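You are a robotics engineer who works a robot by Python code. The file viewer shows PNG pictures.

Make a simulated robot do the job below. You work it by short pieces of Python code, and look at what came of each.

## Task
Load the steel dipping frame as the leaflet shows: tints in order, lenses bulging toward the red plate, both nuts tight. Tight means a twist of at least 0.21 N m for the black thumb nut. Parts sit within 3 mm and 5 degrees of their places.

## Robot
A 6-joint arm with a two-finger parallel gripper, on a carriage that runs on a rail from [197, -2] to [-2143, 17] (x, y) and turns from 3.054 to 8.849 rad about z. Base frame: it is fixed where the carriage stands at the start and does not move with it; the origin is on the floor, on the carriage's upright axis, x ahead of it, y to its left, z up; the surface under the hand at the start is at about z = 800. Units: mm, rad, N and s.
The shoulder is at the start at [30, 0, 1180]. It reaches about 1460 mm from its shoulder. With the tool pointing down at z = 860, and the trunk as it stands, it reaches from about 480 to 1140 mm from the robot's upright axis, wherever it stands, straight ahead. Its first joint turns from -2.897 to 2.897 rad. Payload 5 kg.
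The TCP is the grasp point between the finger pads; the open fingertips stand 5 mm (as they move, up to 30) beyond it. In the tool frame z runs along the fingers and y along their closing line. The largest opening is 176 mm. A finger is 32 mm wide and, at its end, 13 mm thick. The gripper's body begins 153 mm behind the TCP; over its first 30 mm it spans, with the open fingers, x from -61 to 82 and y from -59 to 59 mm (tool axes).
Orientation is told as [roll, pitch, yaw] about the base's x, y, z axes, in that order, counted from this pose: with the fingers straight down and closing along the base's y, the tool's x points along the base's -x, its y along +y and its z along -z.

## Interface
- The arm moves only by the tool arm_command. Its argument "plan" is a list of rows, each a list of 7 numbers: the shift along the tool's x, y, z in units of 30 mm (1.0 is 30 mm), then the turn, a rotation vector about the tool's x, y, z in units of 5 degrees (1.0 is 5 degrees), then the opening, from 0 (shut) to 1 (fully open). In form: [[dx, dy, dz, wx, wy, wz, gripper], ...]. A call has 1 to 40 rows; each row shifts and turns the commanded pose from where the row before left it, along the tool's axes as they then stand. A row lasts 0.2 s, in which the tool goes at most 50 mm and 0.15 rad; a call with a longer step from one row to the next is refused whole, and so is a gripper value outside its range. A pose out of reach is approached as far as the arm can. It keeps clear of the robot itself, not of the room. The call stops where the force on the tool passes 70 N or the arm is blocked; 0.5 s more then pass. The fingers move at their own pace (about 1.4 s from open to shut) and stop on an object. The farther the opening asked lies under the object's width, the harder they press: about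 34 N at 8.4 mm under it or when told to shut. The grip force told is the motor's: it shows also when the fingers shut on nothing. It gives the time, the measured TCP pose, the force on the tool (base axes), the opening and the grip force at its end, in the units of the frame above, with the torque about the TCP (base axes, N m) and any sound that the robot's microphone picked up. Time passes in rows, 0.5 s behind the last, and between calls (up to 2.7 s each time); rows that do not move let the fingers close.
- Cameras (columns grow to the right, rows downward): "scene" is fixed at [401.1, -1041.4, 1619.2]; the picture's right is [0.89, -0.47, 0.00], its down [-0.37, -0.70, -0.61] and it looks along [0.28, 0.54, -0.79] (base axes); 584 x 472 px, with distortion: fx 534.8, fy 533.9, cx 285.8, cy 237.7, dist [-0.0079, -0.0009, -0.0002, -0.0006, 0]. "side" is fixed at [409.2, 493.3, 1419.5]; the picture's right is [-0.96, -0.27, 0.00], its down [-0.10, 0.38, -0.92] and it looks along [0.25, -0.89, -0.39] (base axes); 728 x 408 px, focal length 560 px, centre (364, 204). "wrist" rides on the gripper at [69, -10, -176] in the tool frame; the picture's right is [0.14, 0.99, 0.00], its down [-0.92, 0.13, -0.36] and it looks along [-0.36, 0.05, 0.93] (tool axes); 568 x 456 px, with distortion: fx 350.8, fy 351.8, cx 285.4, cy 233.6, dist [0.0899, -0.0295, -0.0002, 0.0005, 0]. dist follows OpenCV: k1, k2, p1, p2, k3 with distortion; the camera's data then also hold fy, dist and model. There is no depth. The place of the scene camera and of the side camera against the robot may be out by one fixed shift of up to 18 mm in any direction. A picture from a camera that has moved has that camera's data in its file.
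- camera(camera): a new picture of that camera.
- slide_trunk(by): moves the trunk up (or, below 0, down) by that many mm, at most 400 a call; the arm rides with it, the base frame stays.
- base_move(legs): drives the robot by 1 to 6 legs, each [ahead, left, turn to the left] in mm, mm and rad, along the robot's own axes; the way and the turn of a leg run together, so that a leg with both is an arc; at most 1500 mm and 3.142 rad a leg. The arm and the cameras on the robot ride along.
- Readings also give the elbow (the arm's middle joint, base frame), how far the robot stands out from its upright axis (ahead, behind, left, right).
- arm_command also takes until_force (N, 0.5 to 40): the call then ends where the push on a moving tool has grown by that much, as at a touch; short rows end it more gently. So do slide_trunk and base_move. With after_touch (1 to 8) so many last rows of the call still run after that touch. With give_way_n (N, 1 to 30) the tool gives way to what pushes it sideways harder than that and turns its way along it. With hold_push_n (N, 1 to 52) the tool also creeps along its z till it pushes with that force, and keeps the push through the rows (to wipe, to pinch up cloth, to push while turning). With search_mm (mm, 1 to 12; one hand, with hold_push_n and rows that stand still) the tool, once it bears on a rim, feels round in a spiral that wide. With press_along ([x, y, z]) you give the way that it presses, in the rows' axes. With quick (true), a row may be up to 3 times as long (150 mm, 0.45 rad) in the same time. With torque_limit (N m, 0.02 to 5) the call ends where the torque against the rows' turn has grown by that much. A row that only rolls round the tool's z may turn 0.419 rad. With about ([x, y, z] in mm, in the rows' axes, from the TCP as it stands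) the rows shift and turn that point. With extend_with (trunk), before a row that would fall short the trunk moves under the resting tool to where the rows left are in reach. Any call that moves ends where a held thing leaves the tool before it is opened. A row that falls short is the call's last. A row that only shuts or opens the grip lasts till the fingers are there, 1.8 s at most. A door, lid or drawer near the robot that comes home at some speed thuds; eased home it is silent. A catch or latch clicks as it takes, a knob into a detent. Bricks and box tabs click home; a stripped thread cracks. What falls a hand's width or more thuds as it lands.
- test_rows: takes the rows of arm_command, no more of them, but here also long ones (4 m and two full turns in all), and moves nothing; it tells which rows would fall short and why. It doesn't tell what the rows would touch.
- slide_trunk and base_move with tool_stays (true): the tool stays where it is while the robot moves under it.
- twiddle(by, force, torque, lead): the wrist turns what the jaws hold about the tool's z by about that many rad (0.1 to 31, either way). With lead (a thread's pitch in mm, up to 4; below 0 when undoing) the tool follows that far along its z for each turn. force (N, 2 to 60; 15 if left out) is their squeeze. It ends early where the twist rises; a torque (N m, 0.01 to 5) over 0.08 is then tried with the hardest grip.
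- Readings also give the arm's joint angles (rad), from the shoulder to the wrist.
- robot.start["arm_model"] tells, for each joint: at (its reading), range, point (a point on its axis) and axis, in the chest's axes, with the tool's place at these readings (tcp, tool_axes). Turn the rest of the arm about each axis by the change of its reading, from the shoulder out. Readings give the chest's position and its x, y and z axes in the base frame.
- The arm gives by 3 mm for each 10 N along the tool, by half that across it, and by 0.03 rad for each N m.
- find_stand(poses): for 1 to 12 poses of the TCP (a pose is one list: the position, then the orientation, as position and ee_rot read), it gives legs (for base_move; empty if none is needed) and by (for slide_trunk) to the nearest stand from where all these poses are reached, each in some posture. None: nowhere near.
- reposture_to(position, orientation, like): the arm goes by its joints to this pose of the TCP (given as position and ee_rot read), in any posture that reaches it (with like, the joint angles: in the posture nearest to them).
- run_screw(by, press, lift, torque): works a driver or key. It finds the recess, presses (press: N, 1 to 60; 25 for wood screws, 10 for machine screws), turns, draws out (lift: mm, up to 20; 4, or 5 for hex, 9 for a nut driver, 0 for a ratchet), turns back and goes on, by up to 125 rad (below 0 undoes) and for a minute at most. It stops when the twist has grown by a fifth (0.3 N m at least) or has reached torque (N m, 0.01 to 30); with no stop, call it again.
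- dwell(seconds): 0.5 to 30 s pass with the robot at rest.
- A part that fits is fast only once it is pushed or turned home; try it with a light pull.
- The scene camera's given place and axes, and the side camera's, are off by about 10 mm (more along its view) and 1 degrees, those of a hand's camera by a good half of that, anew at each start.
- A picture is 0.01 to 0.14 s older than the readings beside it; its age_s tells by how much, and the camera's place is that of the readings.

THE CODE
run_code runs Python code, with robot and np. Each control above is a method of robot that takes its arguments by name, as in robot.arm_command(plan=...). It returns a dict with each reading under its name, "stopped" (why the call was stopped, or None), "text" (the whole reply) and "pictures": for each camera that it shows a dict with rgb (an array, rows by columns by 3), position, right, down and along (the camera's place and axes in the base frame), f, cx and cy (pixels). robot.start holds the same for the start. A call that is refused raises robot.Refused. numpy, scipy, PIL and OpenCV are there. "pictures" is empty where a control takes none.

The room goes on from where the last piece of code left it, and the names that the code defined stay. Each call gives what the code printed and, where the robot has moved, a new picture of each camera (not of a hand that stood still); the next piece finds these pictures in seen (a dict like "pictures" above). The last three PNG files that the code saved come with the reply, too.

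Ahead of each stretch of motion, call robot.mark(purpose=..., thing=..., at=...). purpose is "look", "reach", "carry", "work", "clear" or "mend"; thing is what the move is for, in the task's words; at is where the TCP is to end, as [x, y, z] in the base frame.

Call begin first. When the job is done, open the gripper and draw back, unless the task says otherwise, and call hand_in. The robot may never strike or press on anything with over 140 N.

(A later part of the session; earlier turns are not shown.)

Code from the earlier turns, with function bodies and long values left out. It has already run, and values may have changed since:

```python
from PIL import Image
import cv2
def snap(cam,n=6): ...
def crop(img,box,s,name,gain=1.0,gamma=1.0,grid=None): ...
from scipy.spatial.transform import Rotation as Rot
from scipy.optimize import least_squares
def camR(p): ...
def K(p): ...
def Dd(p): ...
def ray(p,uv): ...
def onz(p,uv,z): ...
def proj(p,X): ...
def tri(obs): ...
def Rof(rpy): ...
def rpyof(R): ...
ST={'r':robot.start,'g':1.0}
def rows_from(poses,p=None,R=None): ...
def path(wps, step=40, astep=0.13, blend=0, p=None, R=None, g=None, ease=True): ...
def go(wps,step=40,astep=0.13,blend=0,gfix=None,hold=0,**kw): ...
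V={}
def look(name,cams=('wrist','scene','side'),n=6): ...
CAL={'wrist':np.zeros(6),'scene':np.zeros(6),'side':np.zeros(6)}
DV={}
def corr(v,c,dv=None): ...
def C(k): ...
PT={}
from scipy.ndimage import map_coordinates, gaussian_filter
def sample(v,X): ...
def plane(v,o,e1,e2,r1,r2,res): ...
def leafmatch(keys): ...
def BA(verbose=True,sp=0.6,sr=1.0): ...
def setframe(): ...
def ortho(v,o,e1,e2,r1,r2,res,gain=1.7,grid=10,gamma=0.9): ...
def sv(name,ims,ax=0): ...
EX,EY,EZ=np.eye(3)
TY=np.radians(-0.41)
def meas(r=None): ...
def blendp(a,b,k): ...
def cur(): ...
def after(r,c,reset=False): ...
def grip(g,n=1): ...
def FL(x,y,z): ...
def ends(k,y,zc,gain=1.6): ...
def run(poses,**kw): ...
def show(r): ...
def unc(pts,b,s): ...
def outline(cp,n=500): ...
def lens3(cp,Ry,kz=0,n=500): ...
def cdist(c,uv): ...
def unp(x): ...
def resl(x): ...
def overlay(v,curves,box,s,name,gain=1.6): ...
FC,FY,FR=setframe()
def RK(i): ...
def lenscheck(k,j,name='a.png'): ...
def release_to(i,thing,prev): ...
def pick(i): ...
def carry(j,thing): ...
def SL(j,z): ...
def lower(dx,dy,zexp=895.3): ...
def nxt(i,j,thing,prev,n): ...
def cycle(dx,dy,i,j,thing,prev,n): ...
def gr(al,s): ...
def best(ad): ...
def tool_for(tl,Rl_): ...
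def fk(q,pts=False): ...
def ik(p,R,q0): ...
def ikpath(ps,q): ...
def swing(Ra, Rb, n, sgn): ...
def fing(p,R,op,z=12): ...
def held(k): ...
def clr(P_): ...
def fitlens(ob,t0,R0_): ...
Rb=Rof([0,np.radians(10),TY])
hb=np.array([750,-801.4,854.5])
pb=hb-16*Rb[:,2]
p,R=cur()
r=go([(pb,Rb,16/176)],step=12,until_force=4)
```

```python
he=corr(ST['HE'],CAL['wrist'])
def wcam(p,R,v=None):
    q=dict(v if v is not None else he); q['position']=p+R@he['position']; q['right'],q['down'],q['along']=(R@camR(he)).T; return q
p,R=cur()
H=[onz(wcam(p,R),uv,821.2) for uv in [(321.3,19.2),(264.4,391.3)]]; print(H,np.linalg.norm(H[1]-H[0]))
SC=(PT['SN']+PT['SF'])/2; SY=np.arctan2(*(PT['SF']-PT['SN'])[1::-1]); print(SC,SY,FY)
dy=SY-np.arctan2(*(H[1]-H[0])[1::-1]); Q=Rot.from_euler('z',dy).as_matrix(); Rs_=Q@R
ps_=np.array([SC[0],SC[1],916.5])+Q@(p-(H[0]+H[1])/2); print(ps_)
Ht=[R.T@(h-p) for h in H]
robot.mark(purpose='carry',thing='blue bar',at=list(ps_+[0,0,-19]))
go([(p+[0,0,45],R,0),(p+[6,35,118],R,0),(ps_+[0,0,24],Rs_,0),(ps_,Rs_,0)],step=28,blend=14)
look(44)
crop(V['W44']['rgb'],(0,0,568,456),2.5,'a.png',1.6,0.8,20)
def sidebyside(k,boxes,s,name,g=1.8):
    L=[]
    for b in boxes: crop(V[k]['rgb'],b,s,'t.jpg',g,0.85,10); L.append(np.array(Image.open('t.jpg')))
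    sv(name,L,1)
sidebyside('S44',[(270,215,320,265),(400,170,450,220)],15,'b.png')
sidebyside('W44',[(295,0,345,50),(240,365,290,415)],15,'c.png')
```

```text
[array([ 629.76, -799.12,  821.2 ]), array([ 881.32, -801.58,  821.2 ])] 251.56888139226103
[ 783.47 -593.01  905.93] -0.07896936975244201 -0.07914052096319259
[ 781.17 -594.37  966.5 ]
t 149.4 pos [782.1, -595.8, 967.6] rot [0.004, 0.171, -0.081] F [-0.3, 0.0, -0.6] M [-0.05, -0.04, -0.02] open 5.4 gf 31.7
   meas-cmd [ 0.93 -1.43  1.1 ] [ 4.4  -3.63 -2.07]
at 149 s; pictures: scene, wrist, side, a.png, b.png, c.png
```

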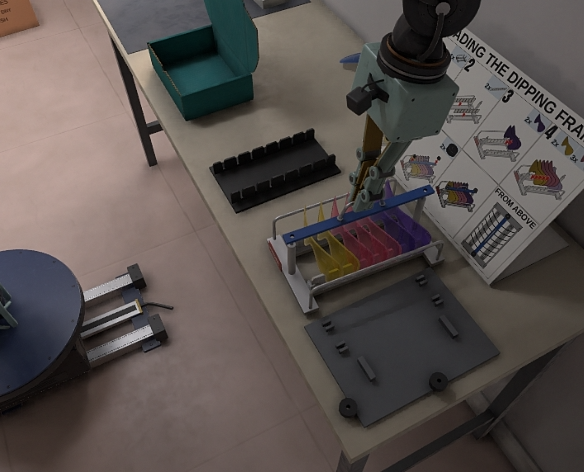

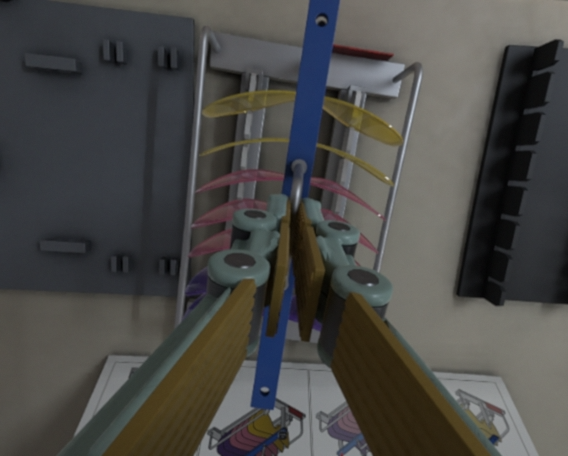

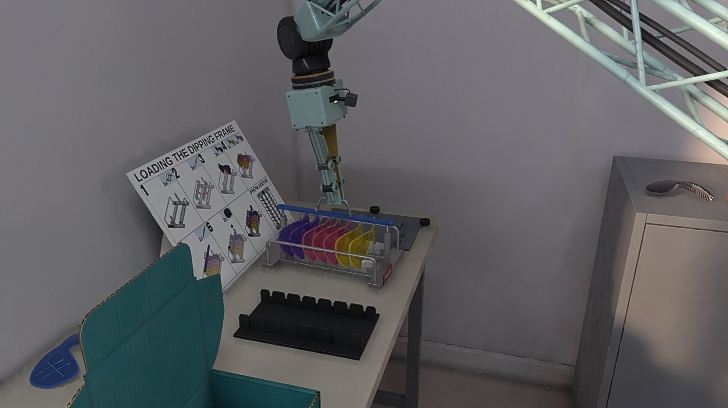

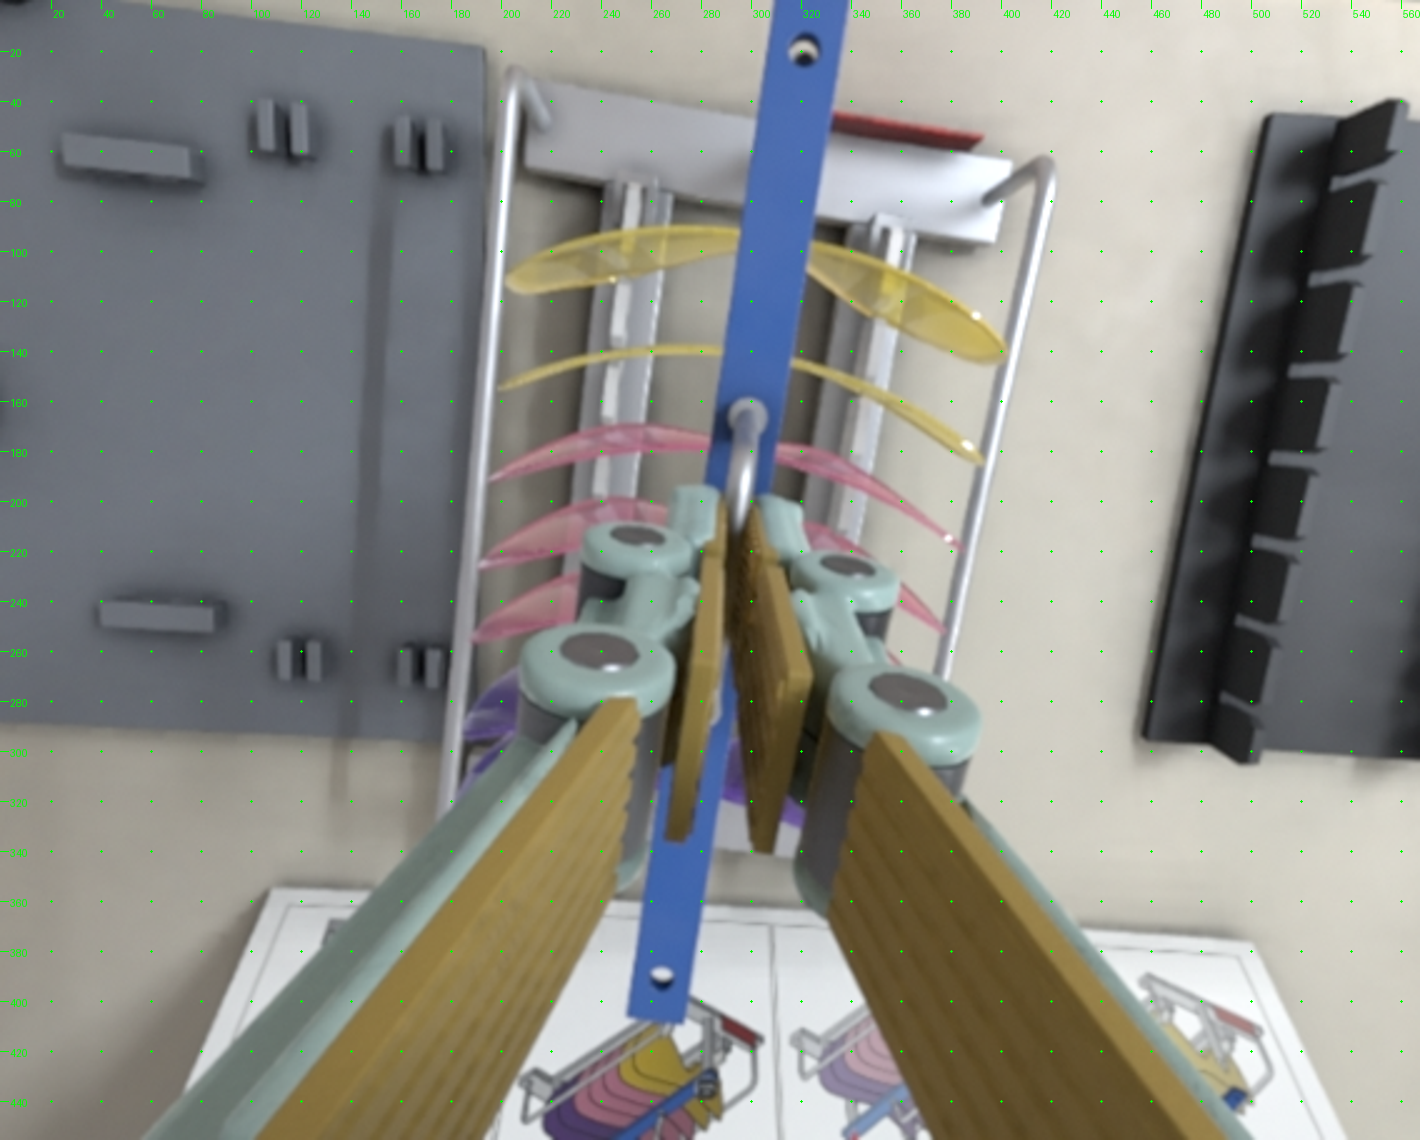

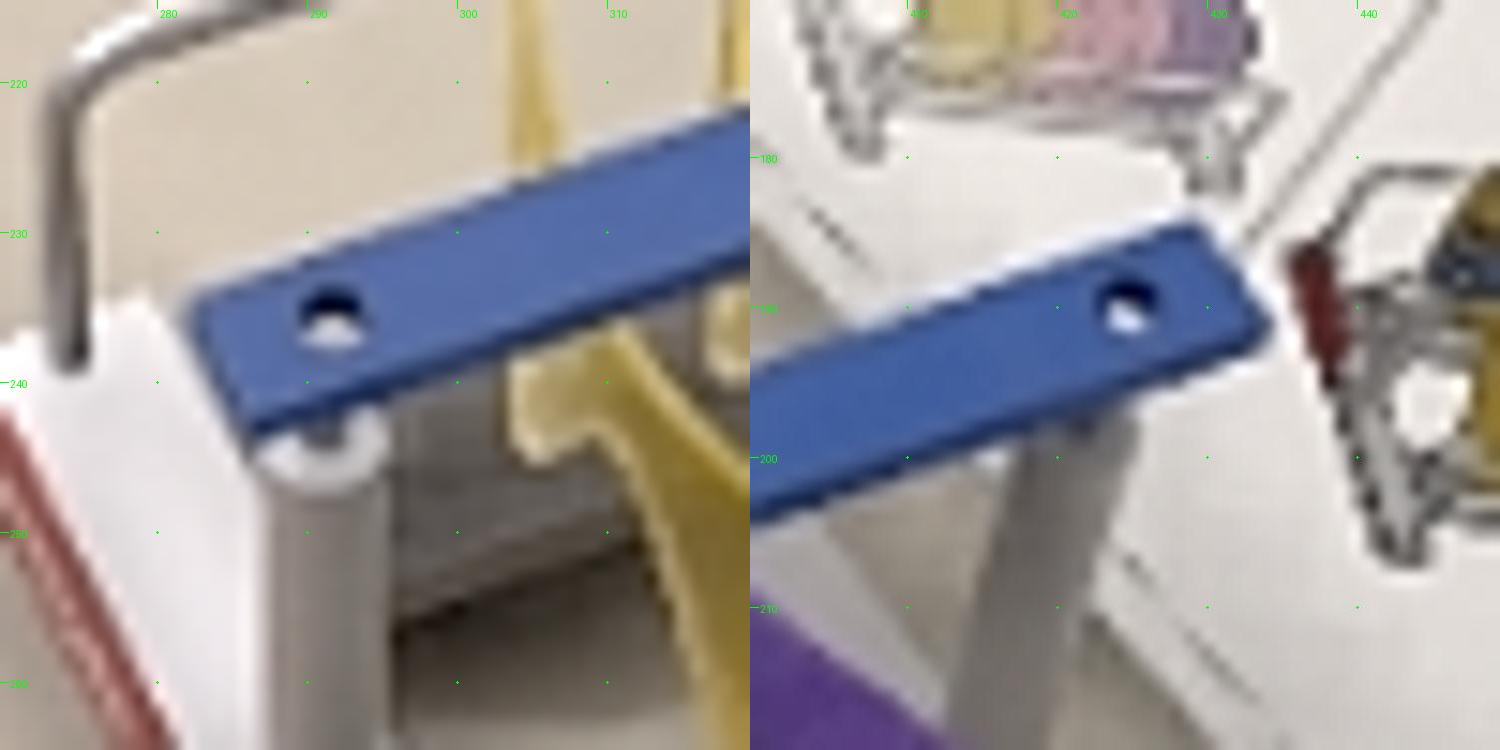

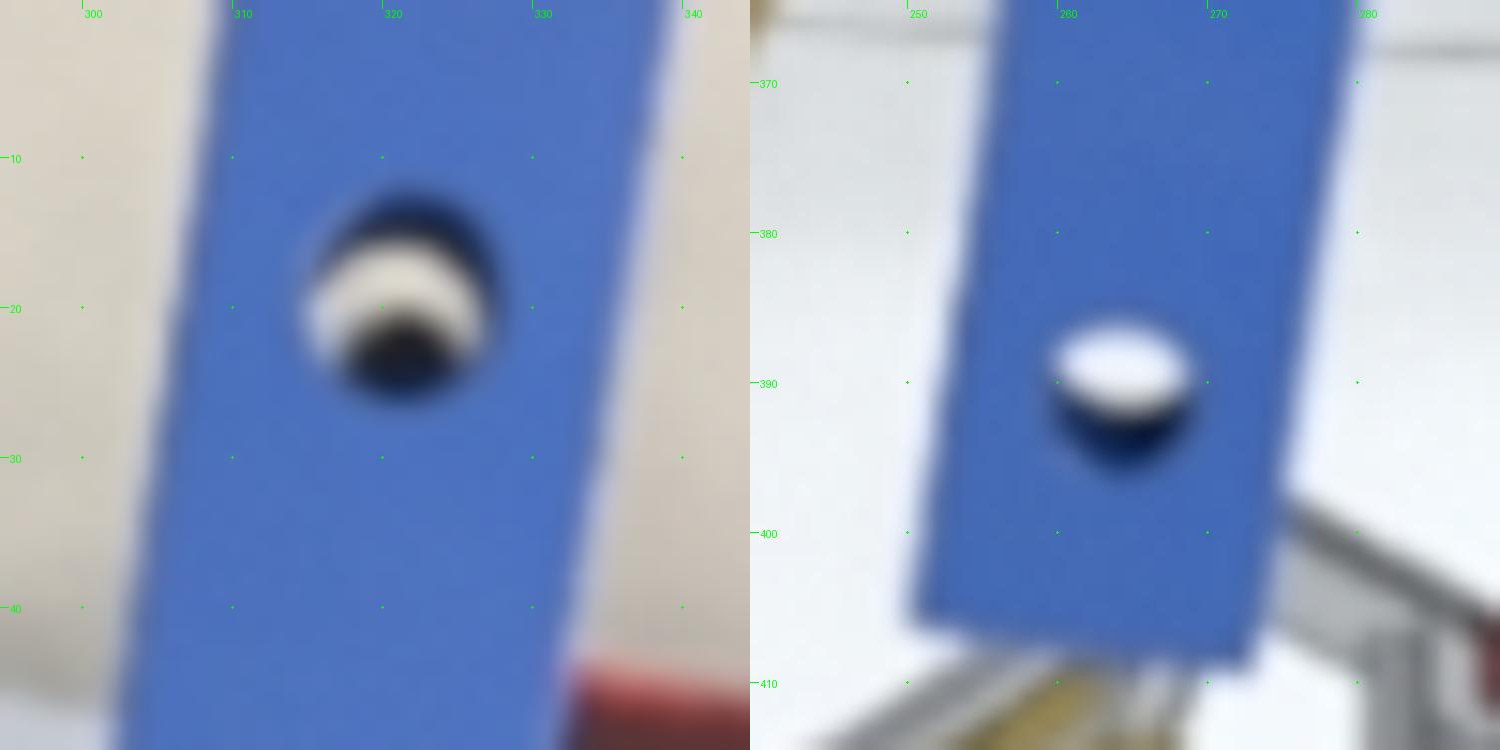

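```python
def localize(k,ob,w=None):
    X=np.array([PT[n] for n in ob]); uv=np.array(list(ob.values()))
    f=lambda d: np.r_[((proj(corr(V[k],CAL['wrist'],d),X)-uv)/0.4).ravel(),d/np.r_[1,1,1,2,2,2]]
    s=least_squares(f,np.zeros(6),loss='soft_l1'); DV[k]=s.x; print('dv',s.x,'res',(s.fun[:-6]*0.4).reshape(-1,2).T)
localize('W44',{'T1':(193.5,18.6),'F2':(209.7,65.8),'F3':(404,63),'F4':(397.3,96),'R2':(506.8,44.5),'L1':(500.2,376),'L2':(108.2,354.5),'SN':(321.2,25.4)})
for a,b,n in [((321.3,19.2),(291.6,235.7),'SN'),((264.3,391.2),(424.6,189.8),'SF')]:
    X,e=tri([(C('W44'),a),(C('S44'),b)]); print(X-PT[n],e,onz(C('W44'),a,917.3)-PT[n],onz(C('S44'),b,917.3)-PT[n])
print(onz(C('W44'),(321.2,25.4),906)-PT['SN'])
sv('a.png',[ortho(C('D44'),FL(0,y,0),FR[:,0],EZ,(-150,150),(875,935),1/5,1.7) for y in (9,0)])
```

```text
dv [ 0.22 -0.27  0.42 -2.76 -0.87 -0.44] res [[-0.19 -0.5   0.18  0.07 -0.28  0.01  0.8   0.11]
 [-0.43  0.06  0.24  0.4   0.38  0.02  0.07 -0.84]]
[ 0.4  -1.15  9.46] [array([ 0.1, -0.1]), array([0., 0.])] [ 1.09 -1.36 11.35] [-0.3  -2.38 11.35]
[ 1.44 -1.83  9.92] [array([ 0.1, -1. ]), array([ 0.3, -0.2])] [ 1.16 -1.85 11.39] [-0.4  -3.01 11.39]
[ 0.48 -0.03  0.05]
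at 149 s; pictures: a.png
```

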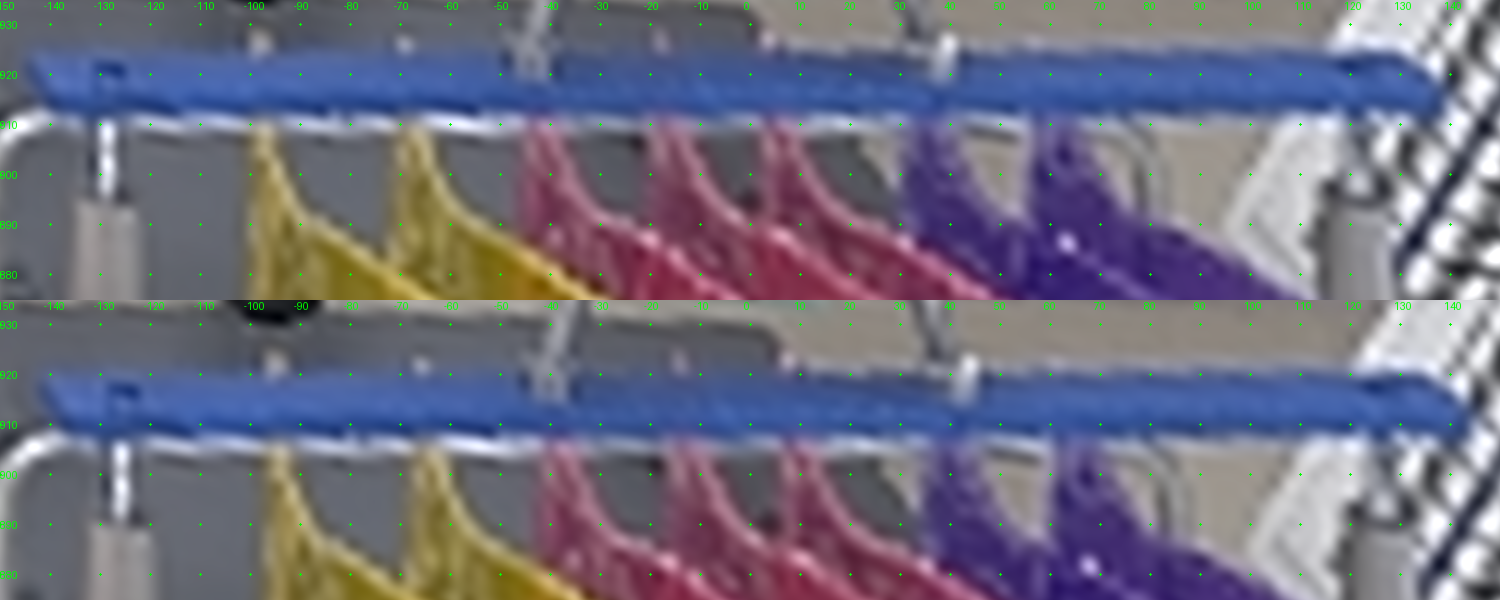

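```python
p,R=cur(); R2=Rot.from_euler('z',0.002).as_matrix()@R
go([(p+[-0.35,1.6,-2.2],R2,0)],step=2,until_force=3)
look(45)
sidebyside('S45',[(270,215,320,265),(400,170,450,220)],15,'b.png')
sidebyside('W45',[(295,0,345,50),(240,365,290,415)],15,'c.png')
def track(k0,k1,pts,win=21):
    def g(k):
        a=np.log(np.asarray(V[k]['rgb']).mean(-1)+8); a=a-gaussian_filter(a,8); return np.clip(128+a*150,0,255).astype(np.uint8)
    q,st,er=cv2.calcOpticalFlowPyrLK(g(k0),g(k1),np.array(pts,np.float32)[:,None],None,winSize=(win,win),maxLevel=1)
    return q[:,0]
O44={'T1':(193.5,18.6),'F2':(209.7,65.8),'F3':(404,63),'F4':(397.3,96),'R2':(506.8,44.5),'L1':(500.2,376),'L2':(108.2,354.5)}
localize('W45',dict(zip(O44,track('W44','W45',list(O44.values()),15))))
for a,b,n in zip([(321.3,19.2),(264.3,391.2)],track('S44','S45',[(291.6,235.7),(424.6,189.8)],9),['SN','SF']):
    X,e=tri([(C('W45'),a),(C('S45'),b)]); print(b,X-PT[n],e,onz(C('W45'),a,913.8)-PT[n],onz(C('S45'),b,913.8)-PT[n])
```

```text
t 150.1 pos [781.3, -593.8, 965.4] rot [0.004, 0.169, -0.079] F [-0.1, -0.1, -1.5] M [-0.02, -0.01, -0.03] open 5.4 gf 31.4
   meas-cmd [ 0.3  -0.75  0.88] [ 3.37 -4.89 -1.65]
dv [-0.38  0.89 -0.16 -0.71  0.27 -1.39] res [[ 0.26 -0.49  0.2   0.01 -0.32  0.03  0.43]
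 [-0.6  -0.28  0.01  0.2   0.25  0.03  0.14]]
[291.13 235.89] [0.35 0.54 7.06] [array([-0.,  0.]), array([-0., -0.])] [0.6  0.49 7.85] [ 0.08 -0.01  7.85]
[423.7  189.88] [1.26 0.06 7.76] [array([ 0. , -0.7]), array([ 0.2, -0.2])] [1.73 0.07 7.89] [ 0.61 -0.19  7.89]
at 150 s; pictures: scene, wrist, side, b.png, c.png
```

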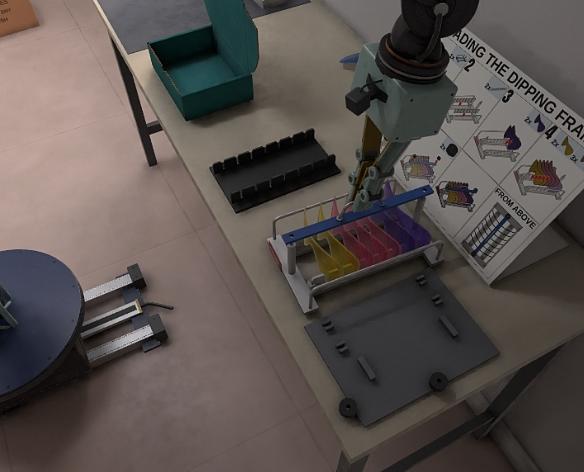

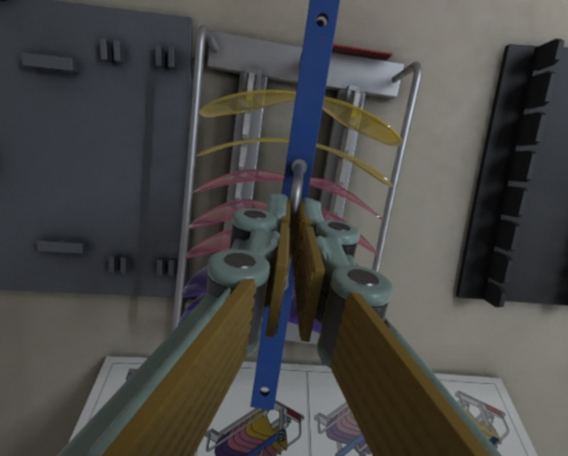

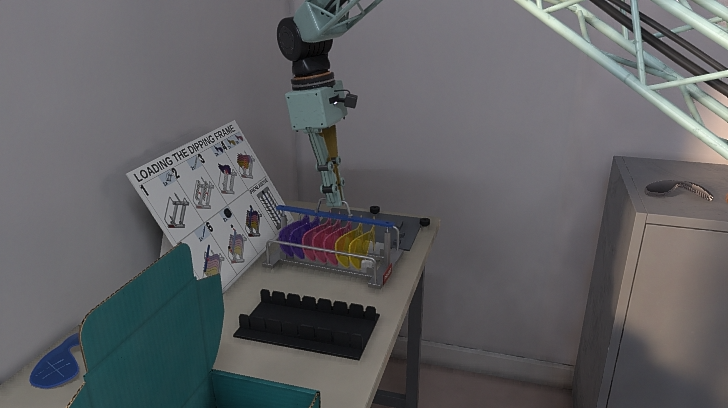

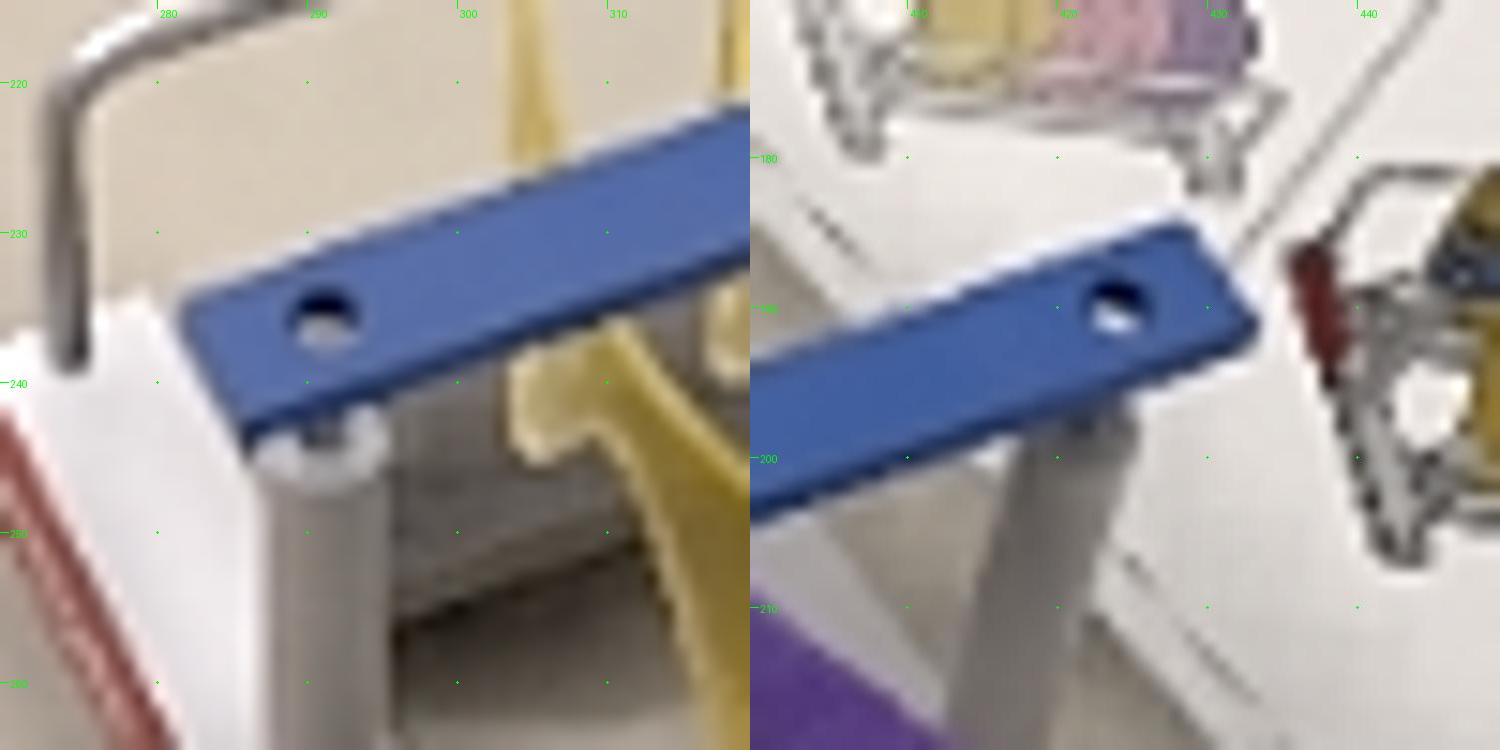

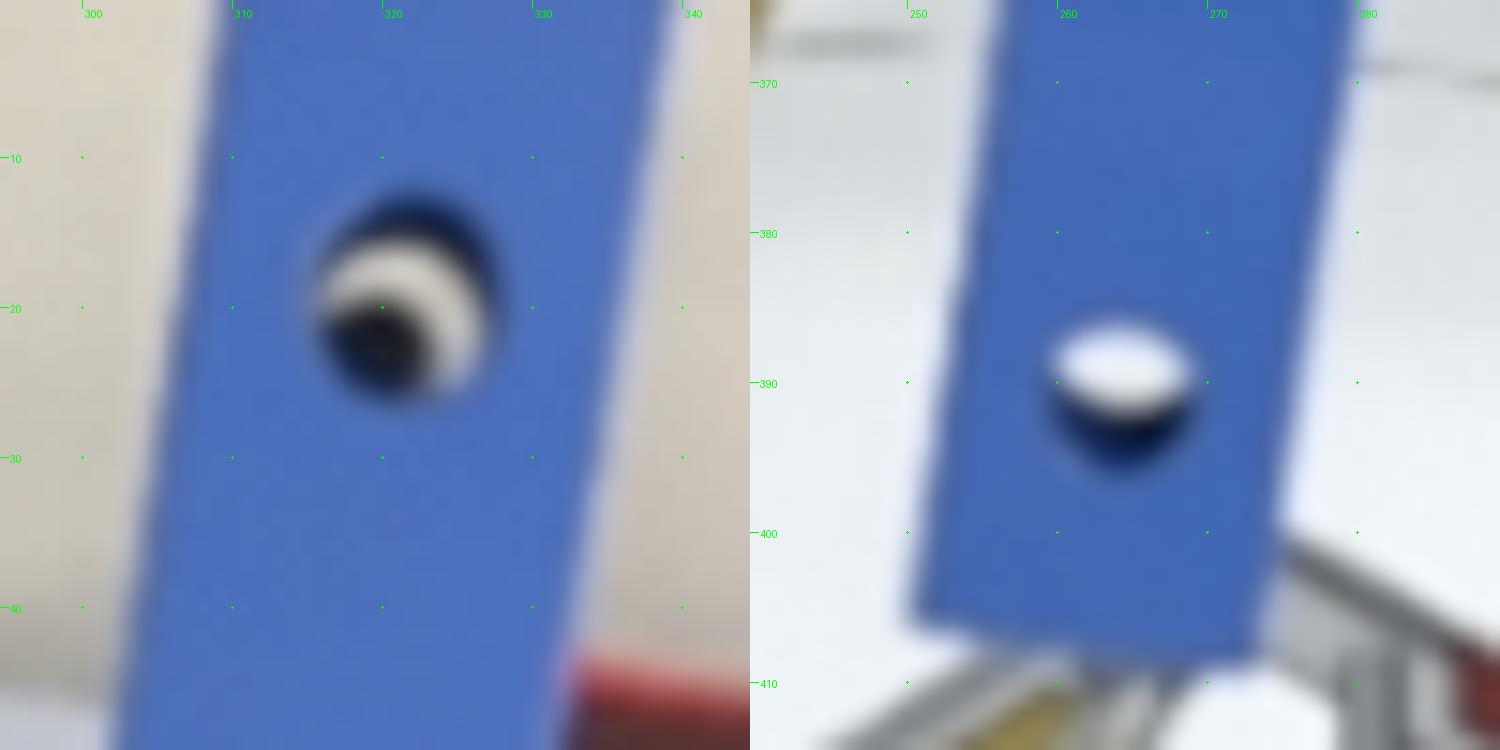

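```python
p,R=cur(); q=p+[-0.25,-0.5,0]
r=go([(q+[0,0,-1],R,0),(q+[0,0,-24],R,0)],step=2.5,until_force=4,hold=2)
look(46)
sidebyside('S46',[(270,215,320,265),(400,170,450,220)],15,'b.png')
sidebyside('W46',[(295,0,345,50),(240,365,290,415)],15,'c.png')
sv('a.png',[ortho(C('D46'),FL(0,y,0),FR[:,0],EZ,(-150,150),(865,925),1/5,1.7) for y in (9,0)])
```

```text
t 152.4 pos [781.2, -595.6, 950.5] rot [0.004, 0.171, -0.079] F [1.0, 0.3, -0.2] M [0.01, 0.12, 0.08] open 5.4 gf 31.4
   meas-cmd [ 0.4  -1.92  0.  ] [ 2.97 -2.08 -1.38]
   >> stopped in row 9: the force on the tool changed by as much as was asked; the commanded pose now lies on the row's line, as far along as the tool got
at 152 s; pictures: scene, wrist, side, b.png, c.png, a.png
```

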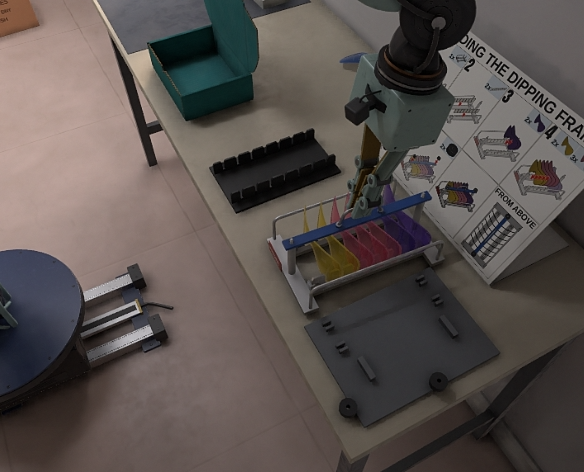

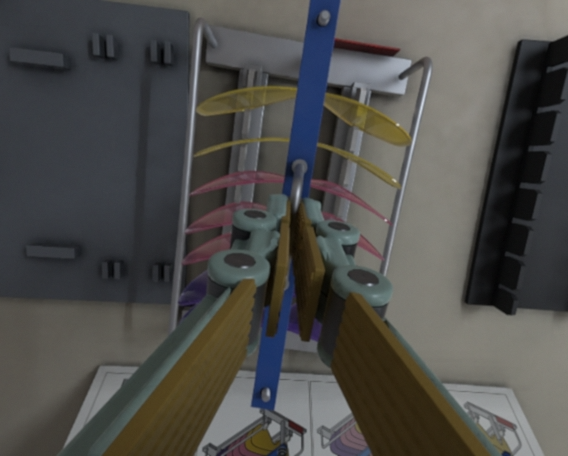

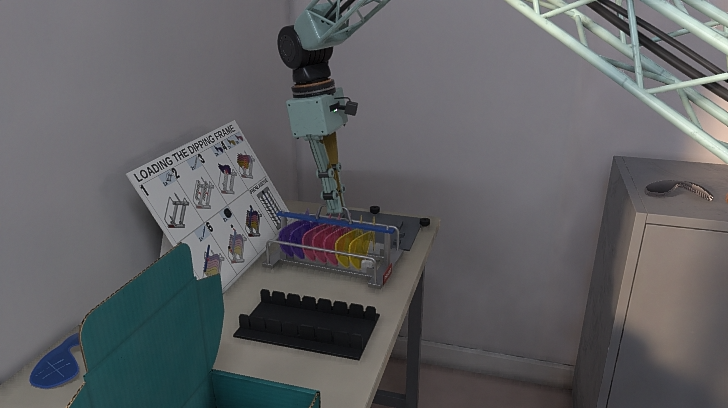

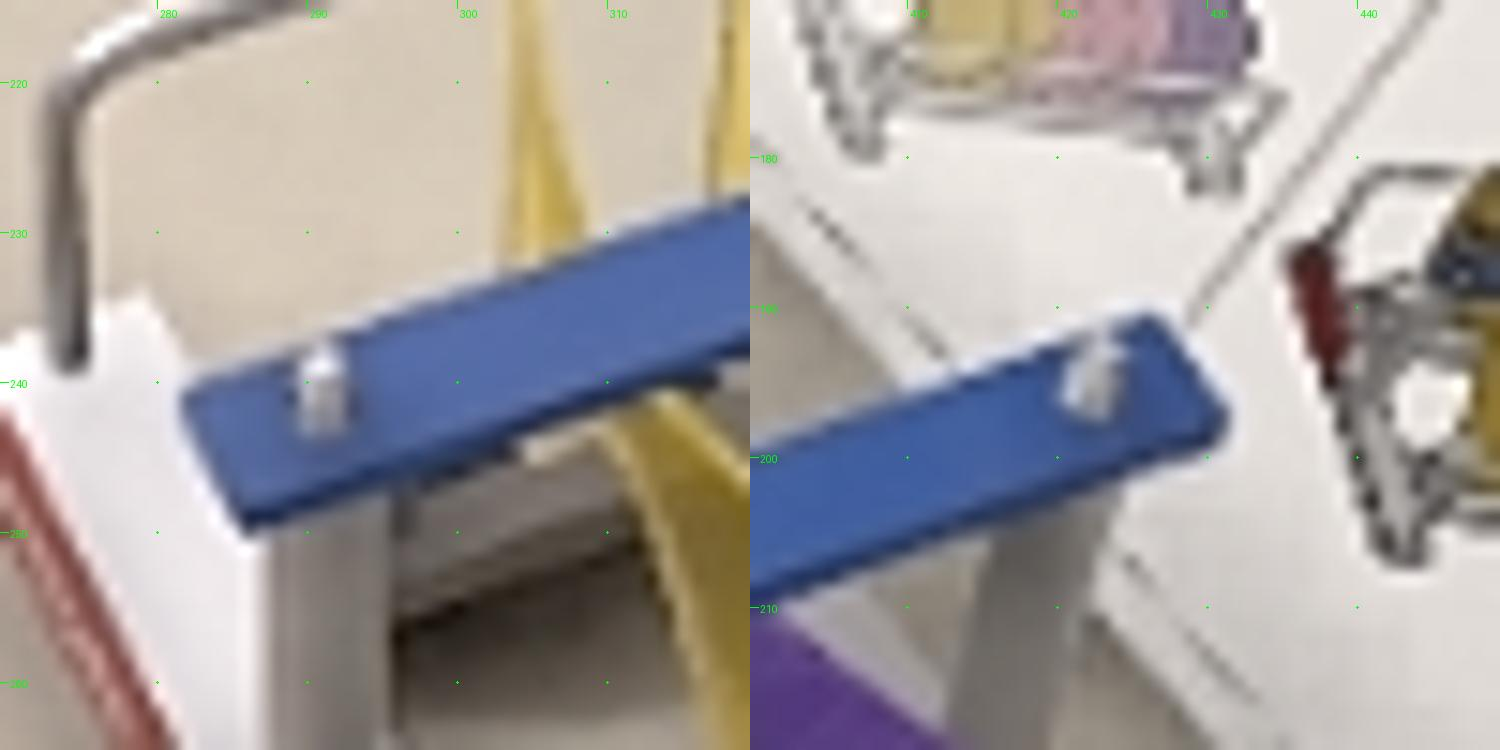

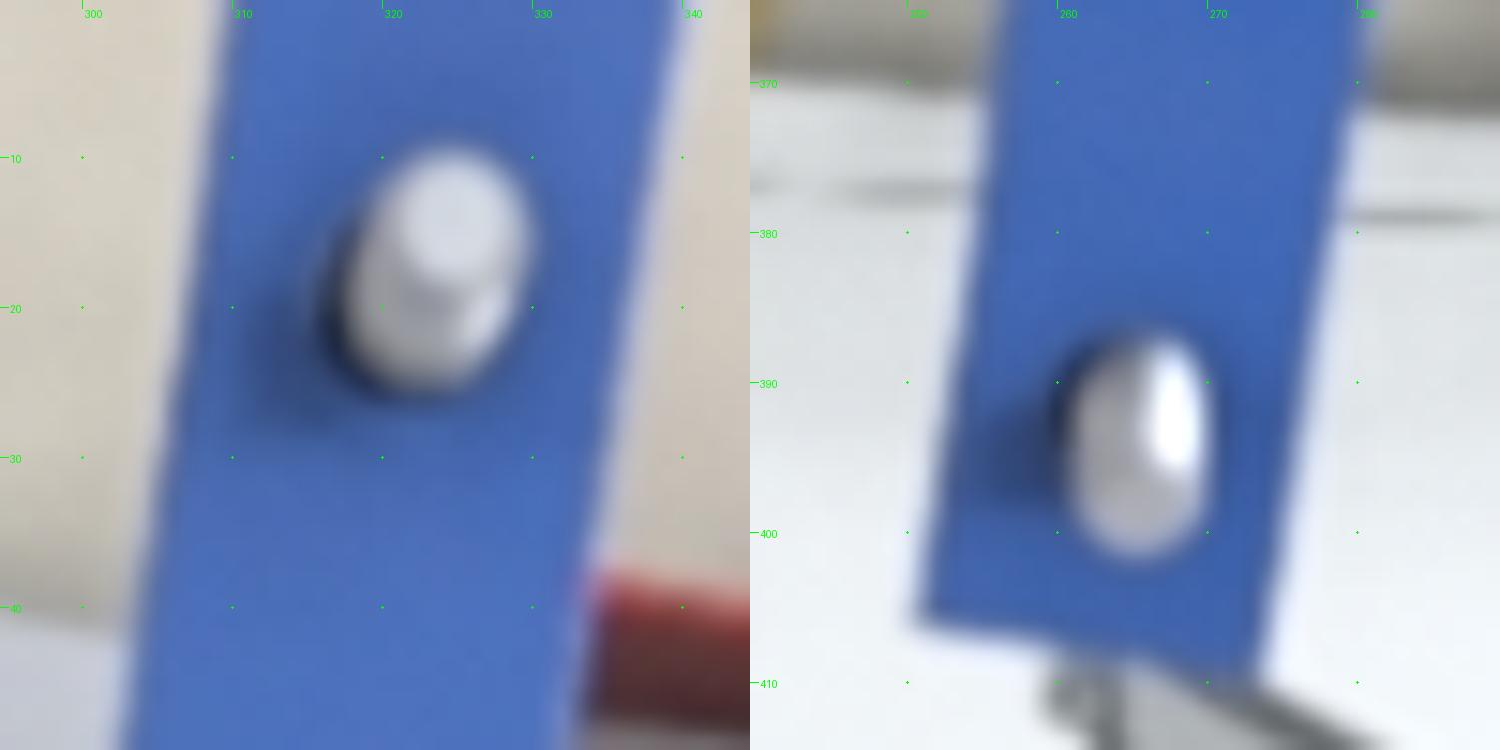

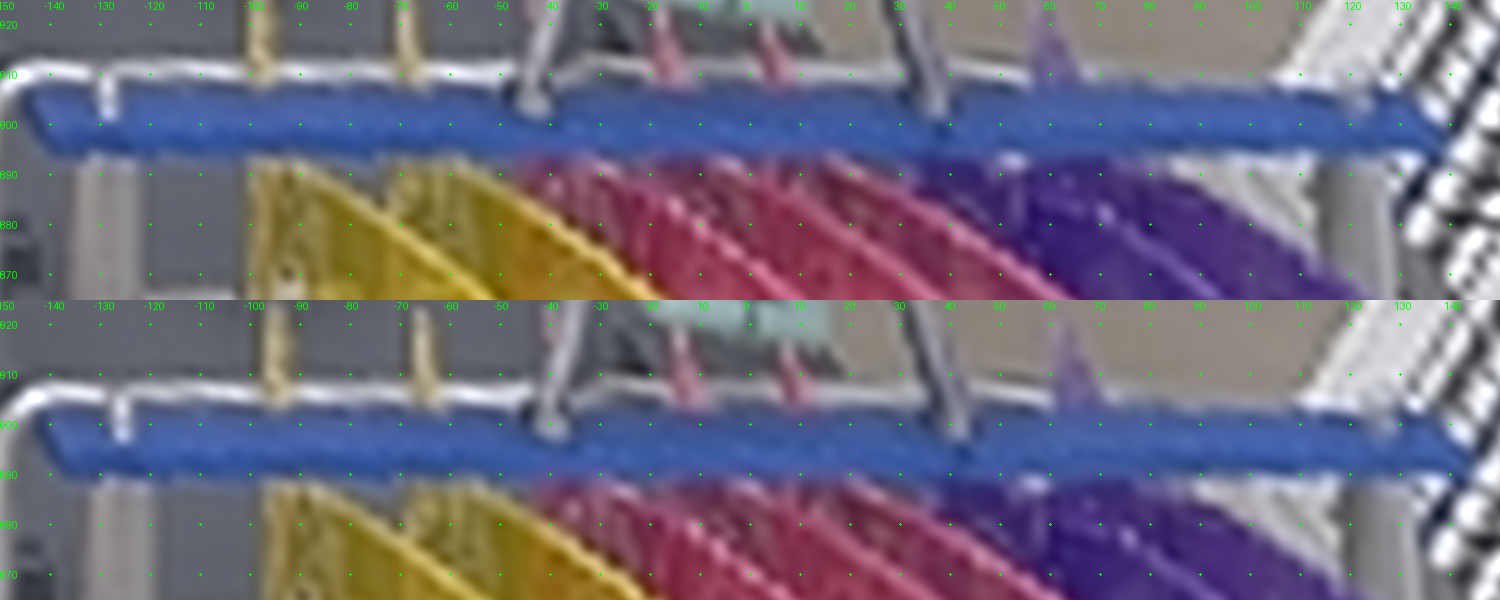

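```python
print('shoulder',tri([(C('S0'),(291,244)),(C('W3'),(534.3,85))]))
def tiles(keys,X,name,half=20,S=300,g=3.5,curves=()):
    L=[];info={}
    for k in keys:
        v=C(k); c=proj(v,X); h=int(np.ceil(half*v['f']/((np.array(X)-v['position'])@v['along'])*1.15)); b=(int(c[0])-h,int(c[1])-h,int(c[0])+h,int(c[1])+h)
        overlay(v,curves,b,S/(2*h)+1e-6,'t.bmp',g); L.append(np.array(Image.open('t.bmp'))); info[k]=(b[:2],S/(2*h))
    return np.hstack(L),info
a,i1=tiles(['S46','D46','W17'],[618,-840,807],'',S=500); b,i2=tiles(['W18','W20','W42'],[618,-840,807],'',S=500)
sv('a.png',[a,b]); print(i1,i2)
a,i3=tiles(['S46','D46','W23'],[761,-872,810],'',S=500); b,i4=tiles(['W10','W4','W42'],[761,-872,810],'',S=500)
sv('b.png',[a,b]); print(i3,i4)
```

```text
shoulder (array([ 657.95, -582.99,  891.79]), [array([-0.1, -0.1]), array([-0.5, -0. ])])
{'S46': ((331, 391), 15.625), 'D46': ((414, 212), 27.77777777777778), 'W17': ((24, 372), 11.904761904761905)} {'W18': ((0, 397), 10.869565217391305), 'W20': ((52, 377), 11.904761904761905), 'W42': ((223, -18), 7.575757575757576)}
{'S46': ((422, 366), 16.666666666666668), 'D46': ((365, 201), 27.77777777777778), 'W23': ((211, 408), 11.904761904761905)} {'W10': ((77, 153), 7.352941176470588), 'W4': ((-3, 145), 6.944444444444445), 'W42': ((161, 185), 8.333333333333334)}
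at 152 s; pictures: a.png, b.png
```

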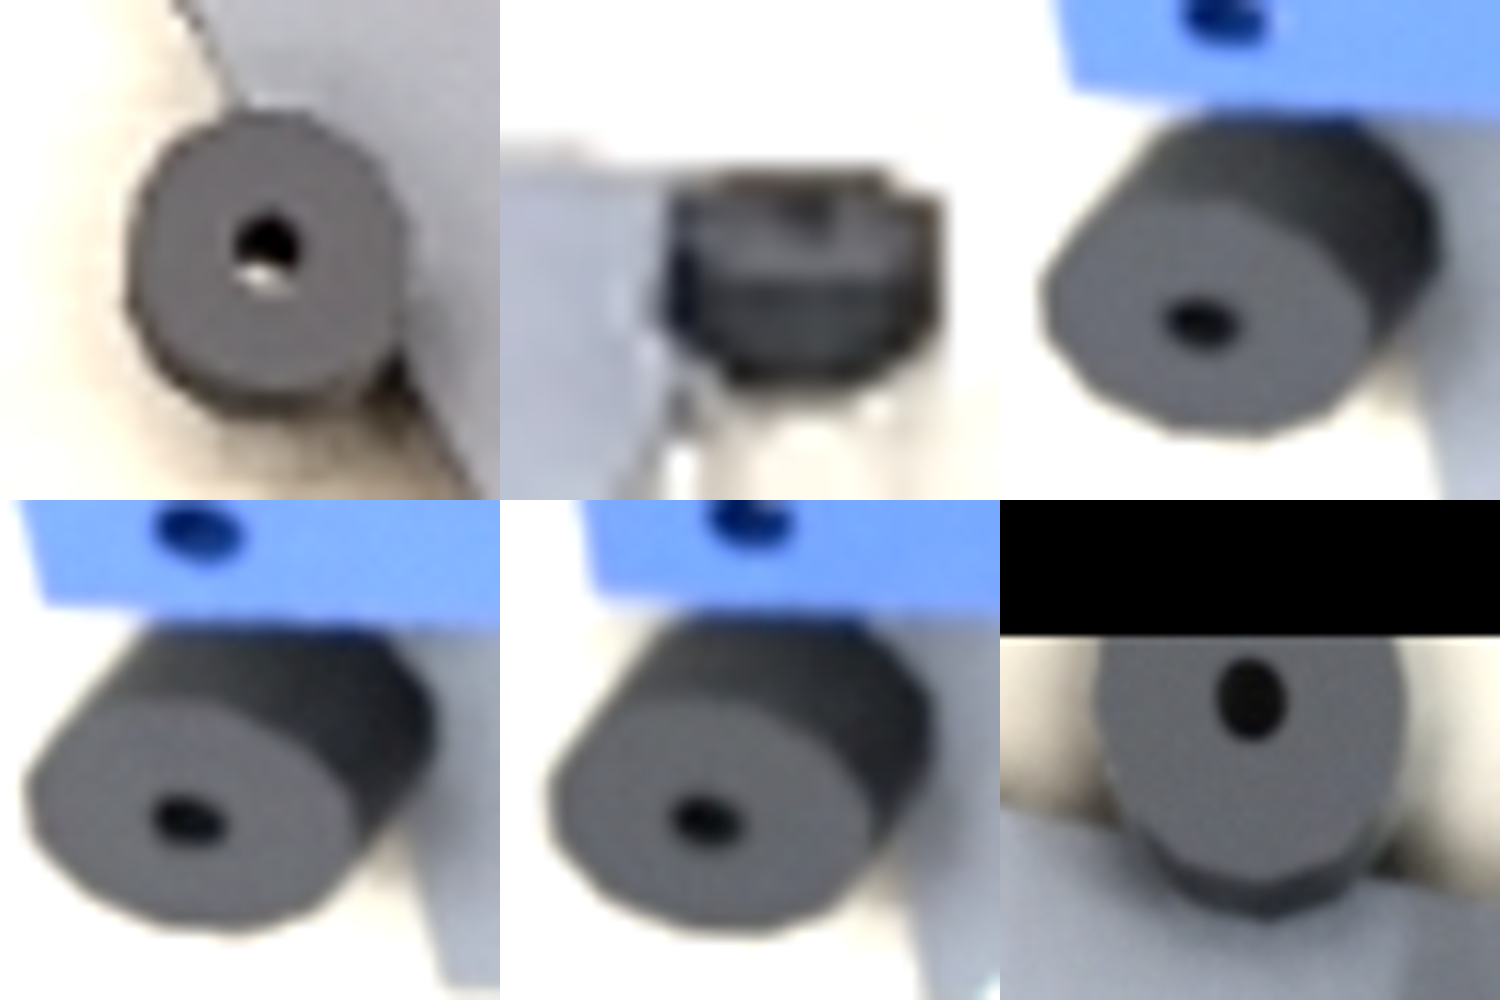

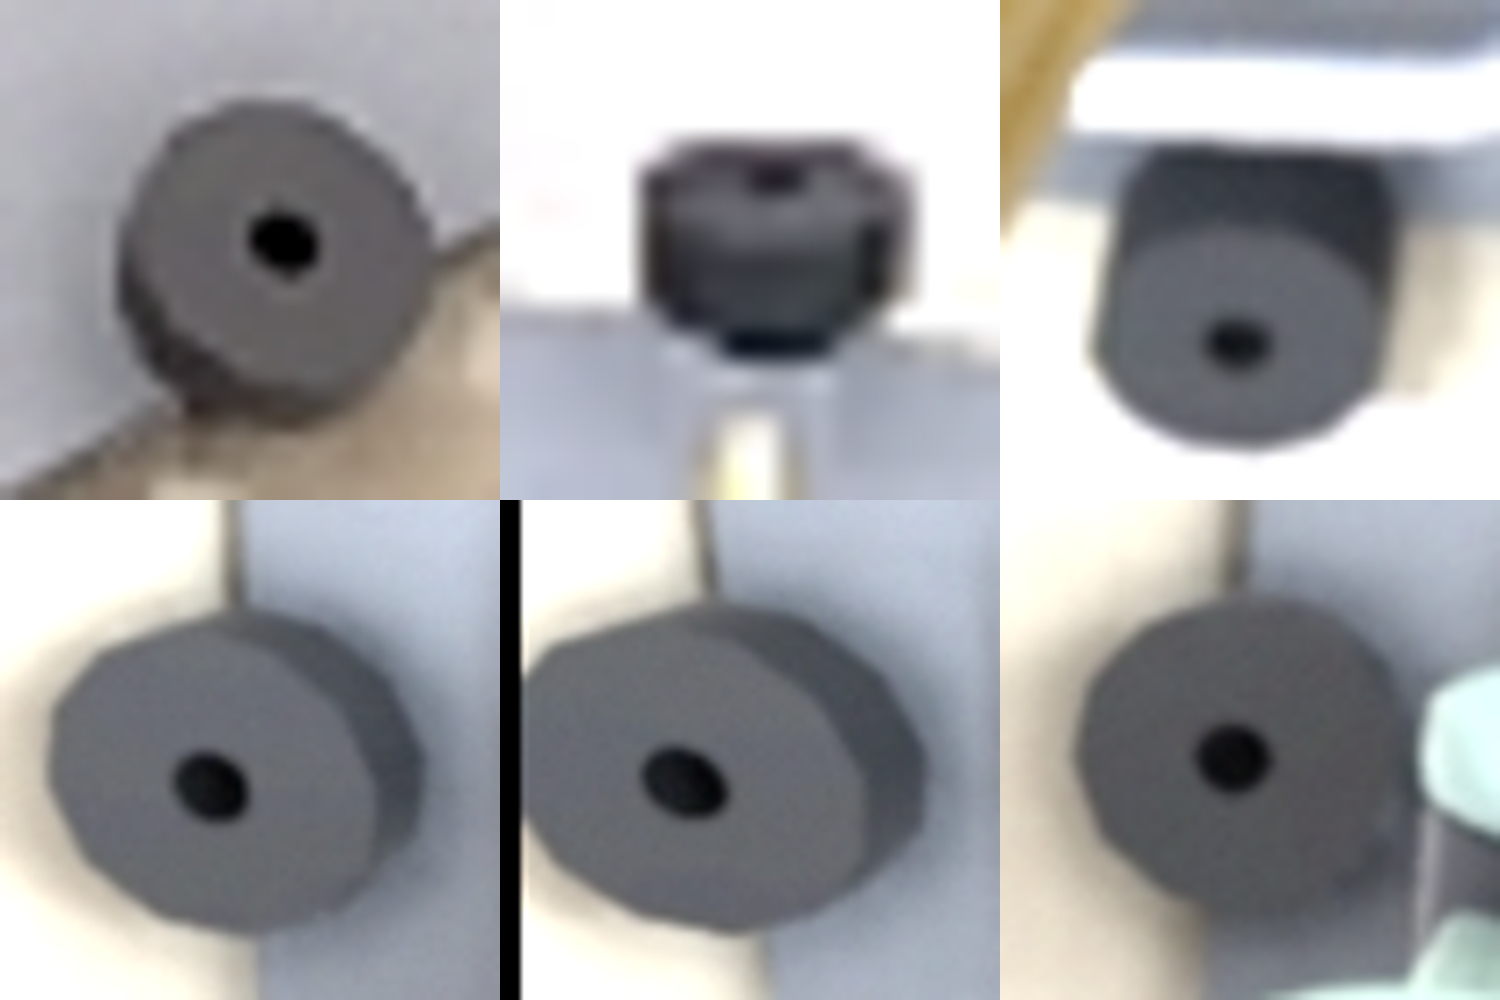

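```python
def tp(i,k,xy): return (C(k),tuple(np.array(xy)/i[k][1]+i[k][0]-0.5))
N1,e=tri([tp(i1,'S46',(267,252)),tp(i1,'W17',(202,324)),tp(i2,'W18',(189,321)),tp(i2,'W20',(207,320)),tp(i2,'W42',(250,200))]); print(N1,e)
N2,e=tri([tp(i3,'S46',(283,243)),tp(i3,'W23',(237,345)),tp(i4,'W10',(211,287)),tp(i4,'W4',(185,282)),tp(i4,'W42',(233,258))]); print(N2,e)
p,R=cur(); ST['cmd']=blendp(cur(),meas(),0.4)
p,R=cur()
robot.mark(purpose='clear',thing='blue bar',at=list(p+[0,0,35]))
grip(20/176)
Rn=Rof([0,0,np.radians(87)]); pn=N1+[0,0,19.7]
robot.mark(purpose='reach',thing='first thumb nut',at=list(pn))
p,R=cur()
go([(p+[0,0,34],R,40/176),(pn+[25,50,130],Rof([0,0,np.radians(72)]),42/176),(pn+[0,0,60],Rn,42/176),(pn+[0,0,24],Rn,42/176)],step=36,astep=0.14,blend=18)
look(47)
sv('a.png',[ortho(C('W47'),[0,0,N1[2]],EX,EY,(N1[0]-45,N1[0]+45),(N1[1]-40,N1[1]+40),1/12,2.5,grid=5)])
sv('b.png',[ortho(C(k),FL(0,9,0),FR[:,0],EZ,(-150,150),(865,925),1/5,1.7) for k in ('D46','D47')])
crop(V['S47']['rgb'],(260,160,460,320),7,'c.png',1.9,0.8,10)
```

```text
[ 616.43 -840.49  813.4 ] [array([-0.5, -0.1]), array([-0.3, -0.2]), array([0.5, 0.5]), array([-0. ,  0.1]), array([-0.3,  0.7])]
[ 760.65 -872.24  818.84] [array([-0.3, -0.2]), array([0.5, 0.5]), array([-0.7, -1.8]), array([ 1.2, -0.5]), array([-0.4,  1.4])]
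t 152.9 pos [781.2, -595.6, 950.5] rot [0.004, 0.171, -0.079] F [0.0, 0.5, -0.5] M [-0.02, 0.0, 0.0] open 19.8 gf 0.0
   meas-cmd [ 0.24 -1.15  0.  ] [ 1.78 -1.25 -0.83]
   >> mean force: [-0.15, -0.31, -0.07]
t 156.4 pos [617.6, -841.0, 857.8] rot [-0.001, 0.002, 1.516] F [-0.2, -0.5, 0.4] M [-0.03, -0.02, 0.01] open 42.7 gf 0.1
   meas-cmd [ 1.17 -0.51  0.7 ] [-2.05 -0.89 -2.44]
at 156 s; pictures: scene, wrist, side, a.png, b.png, c.png
```

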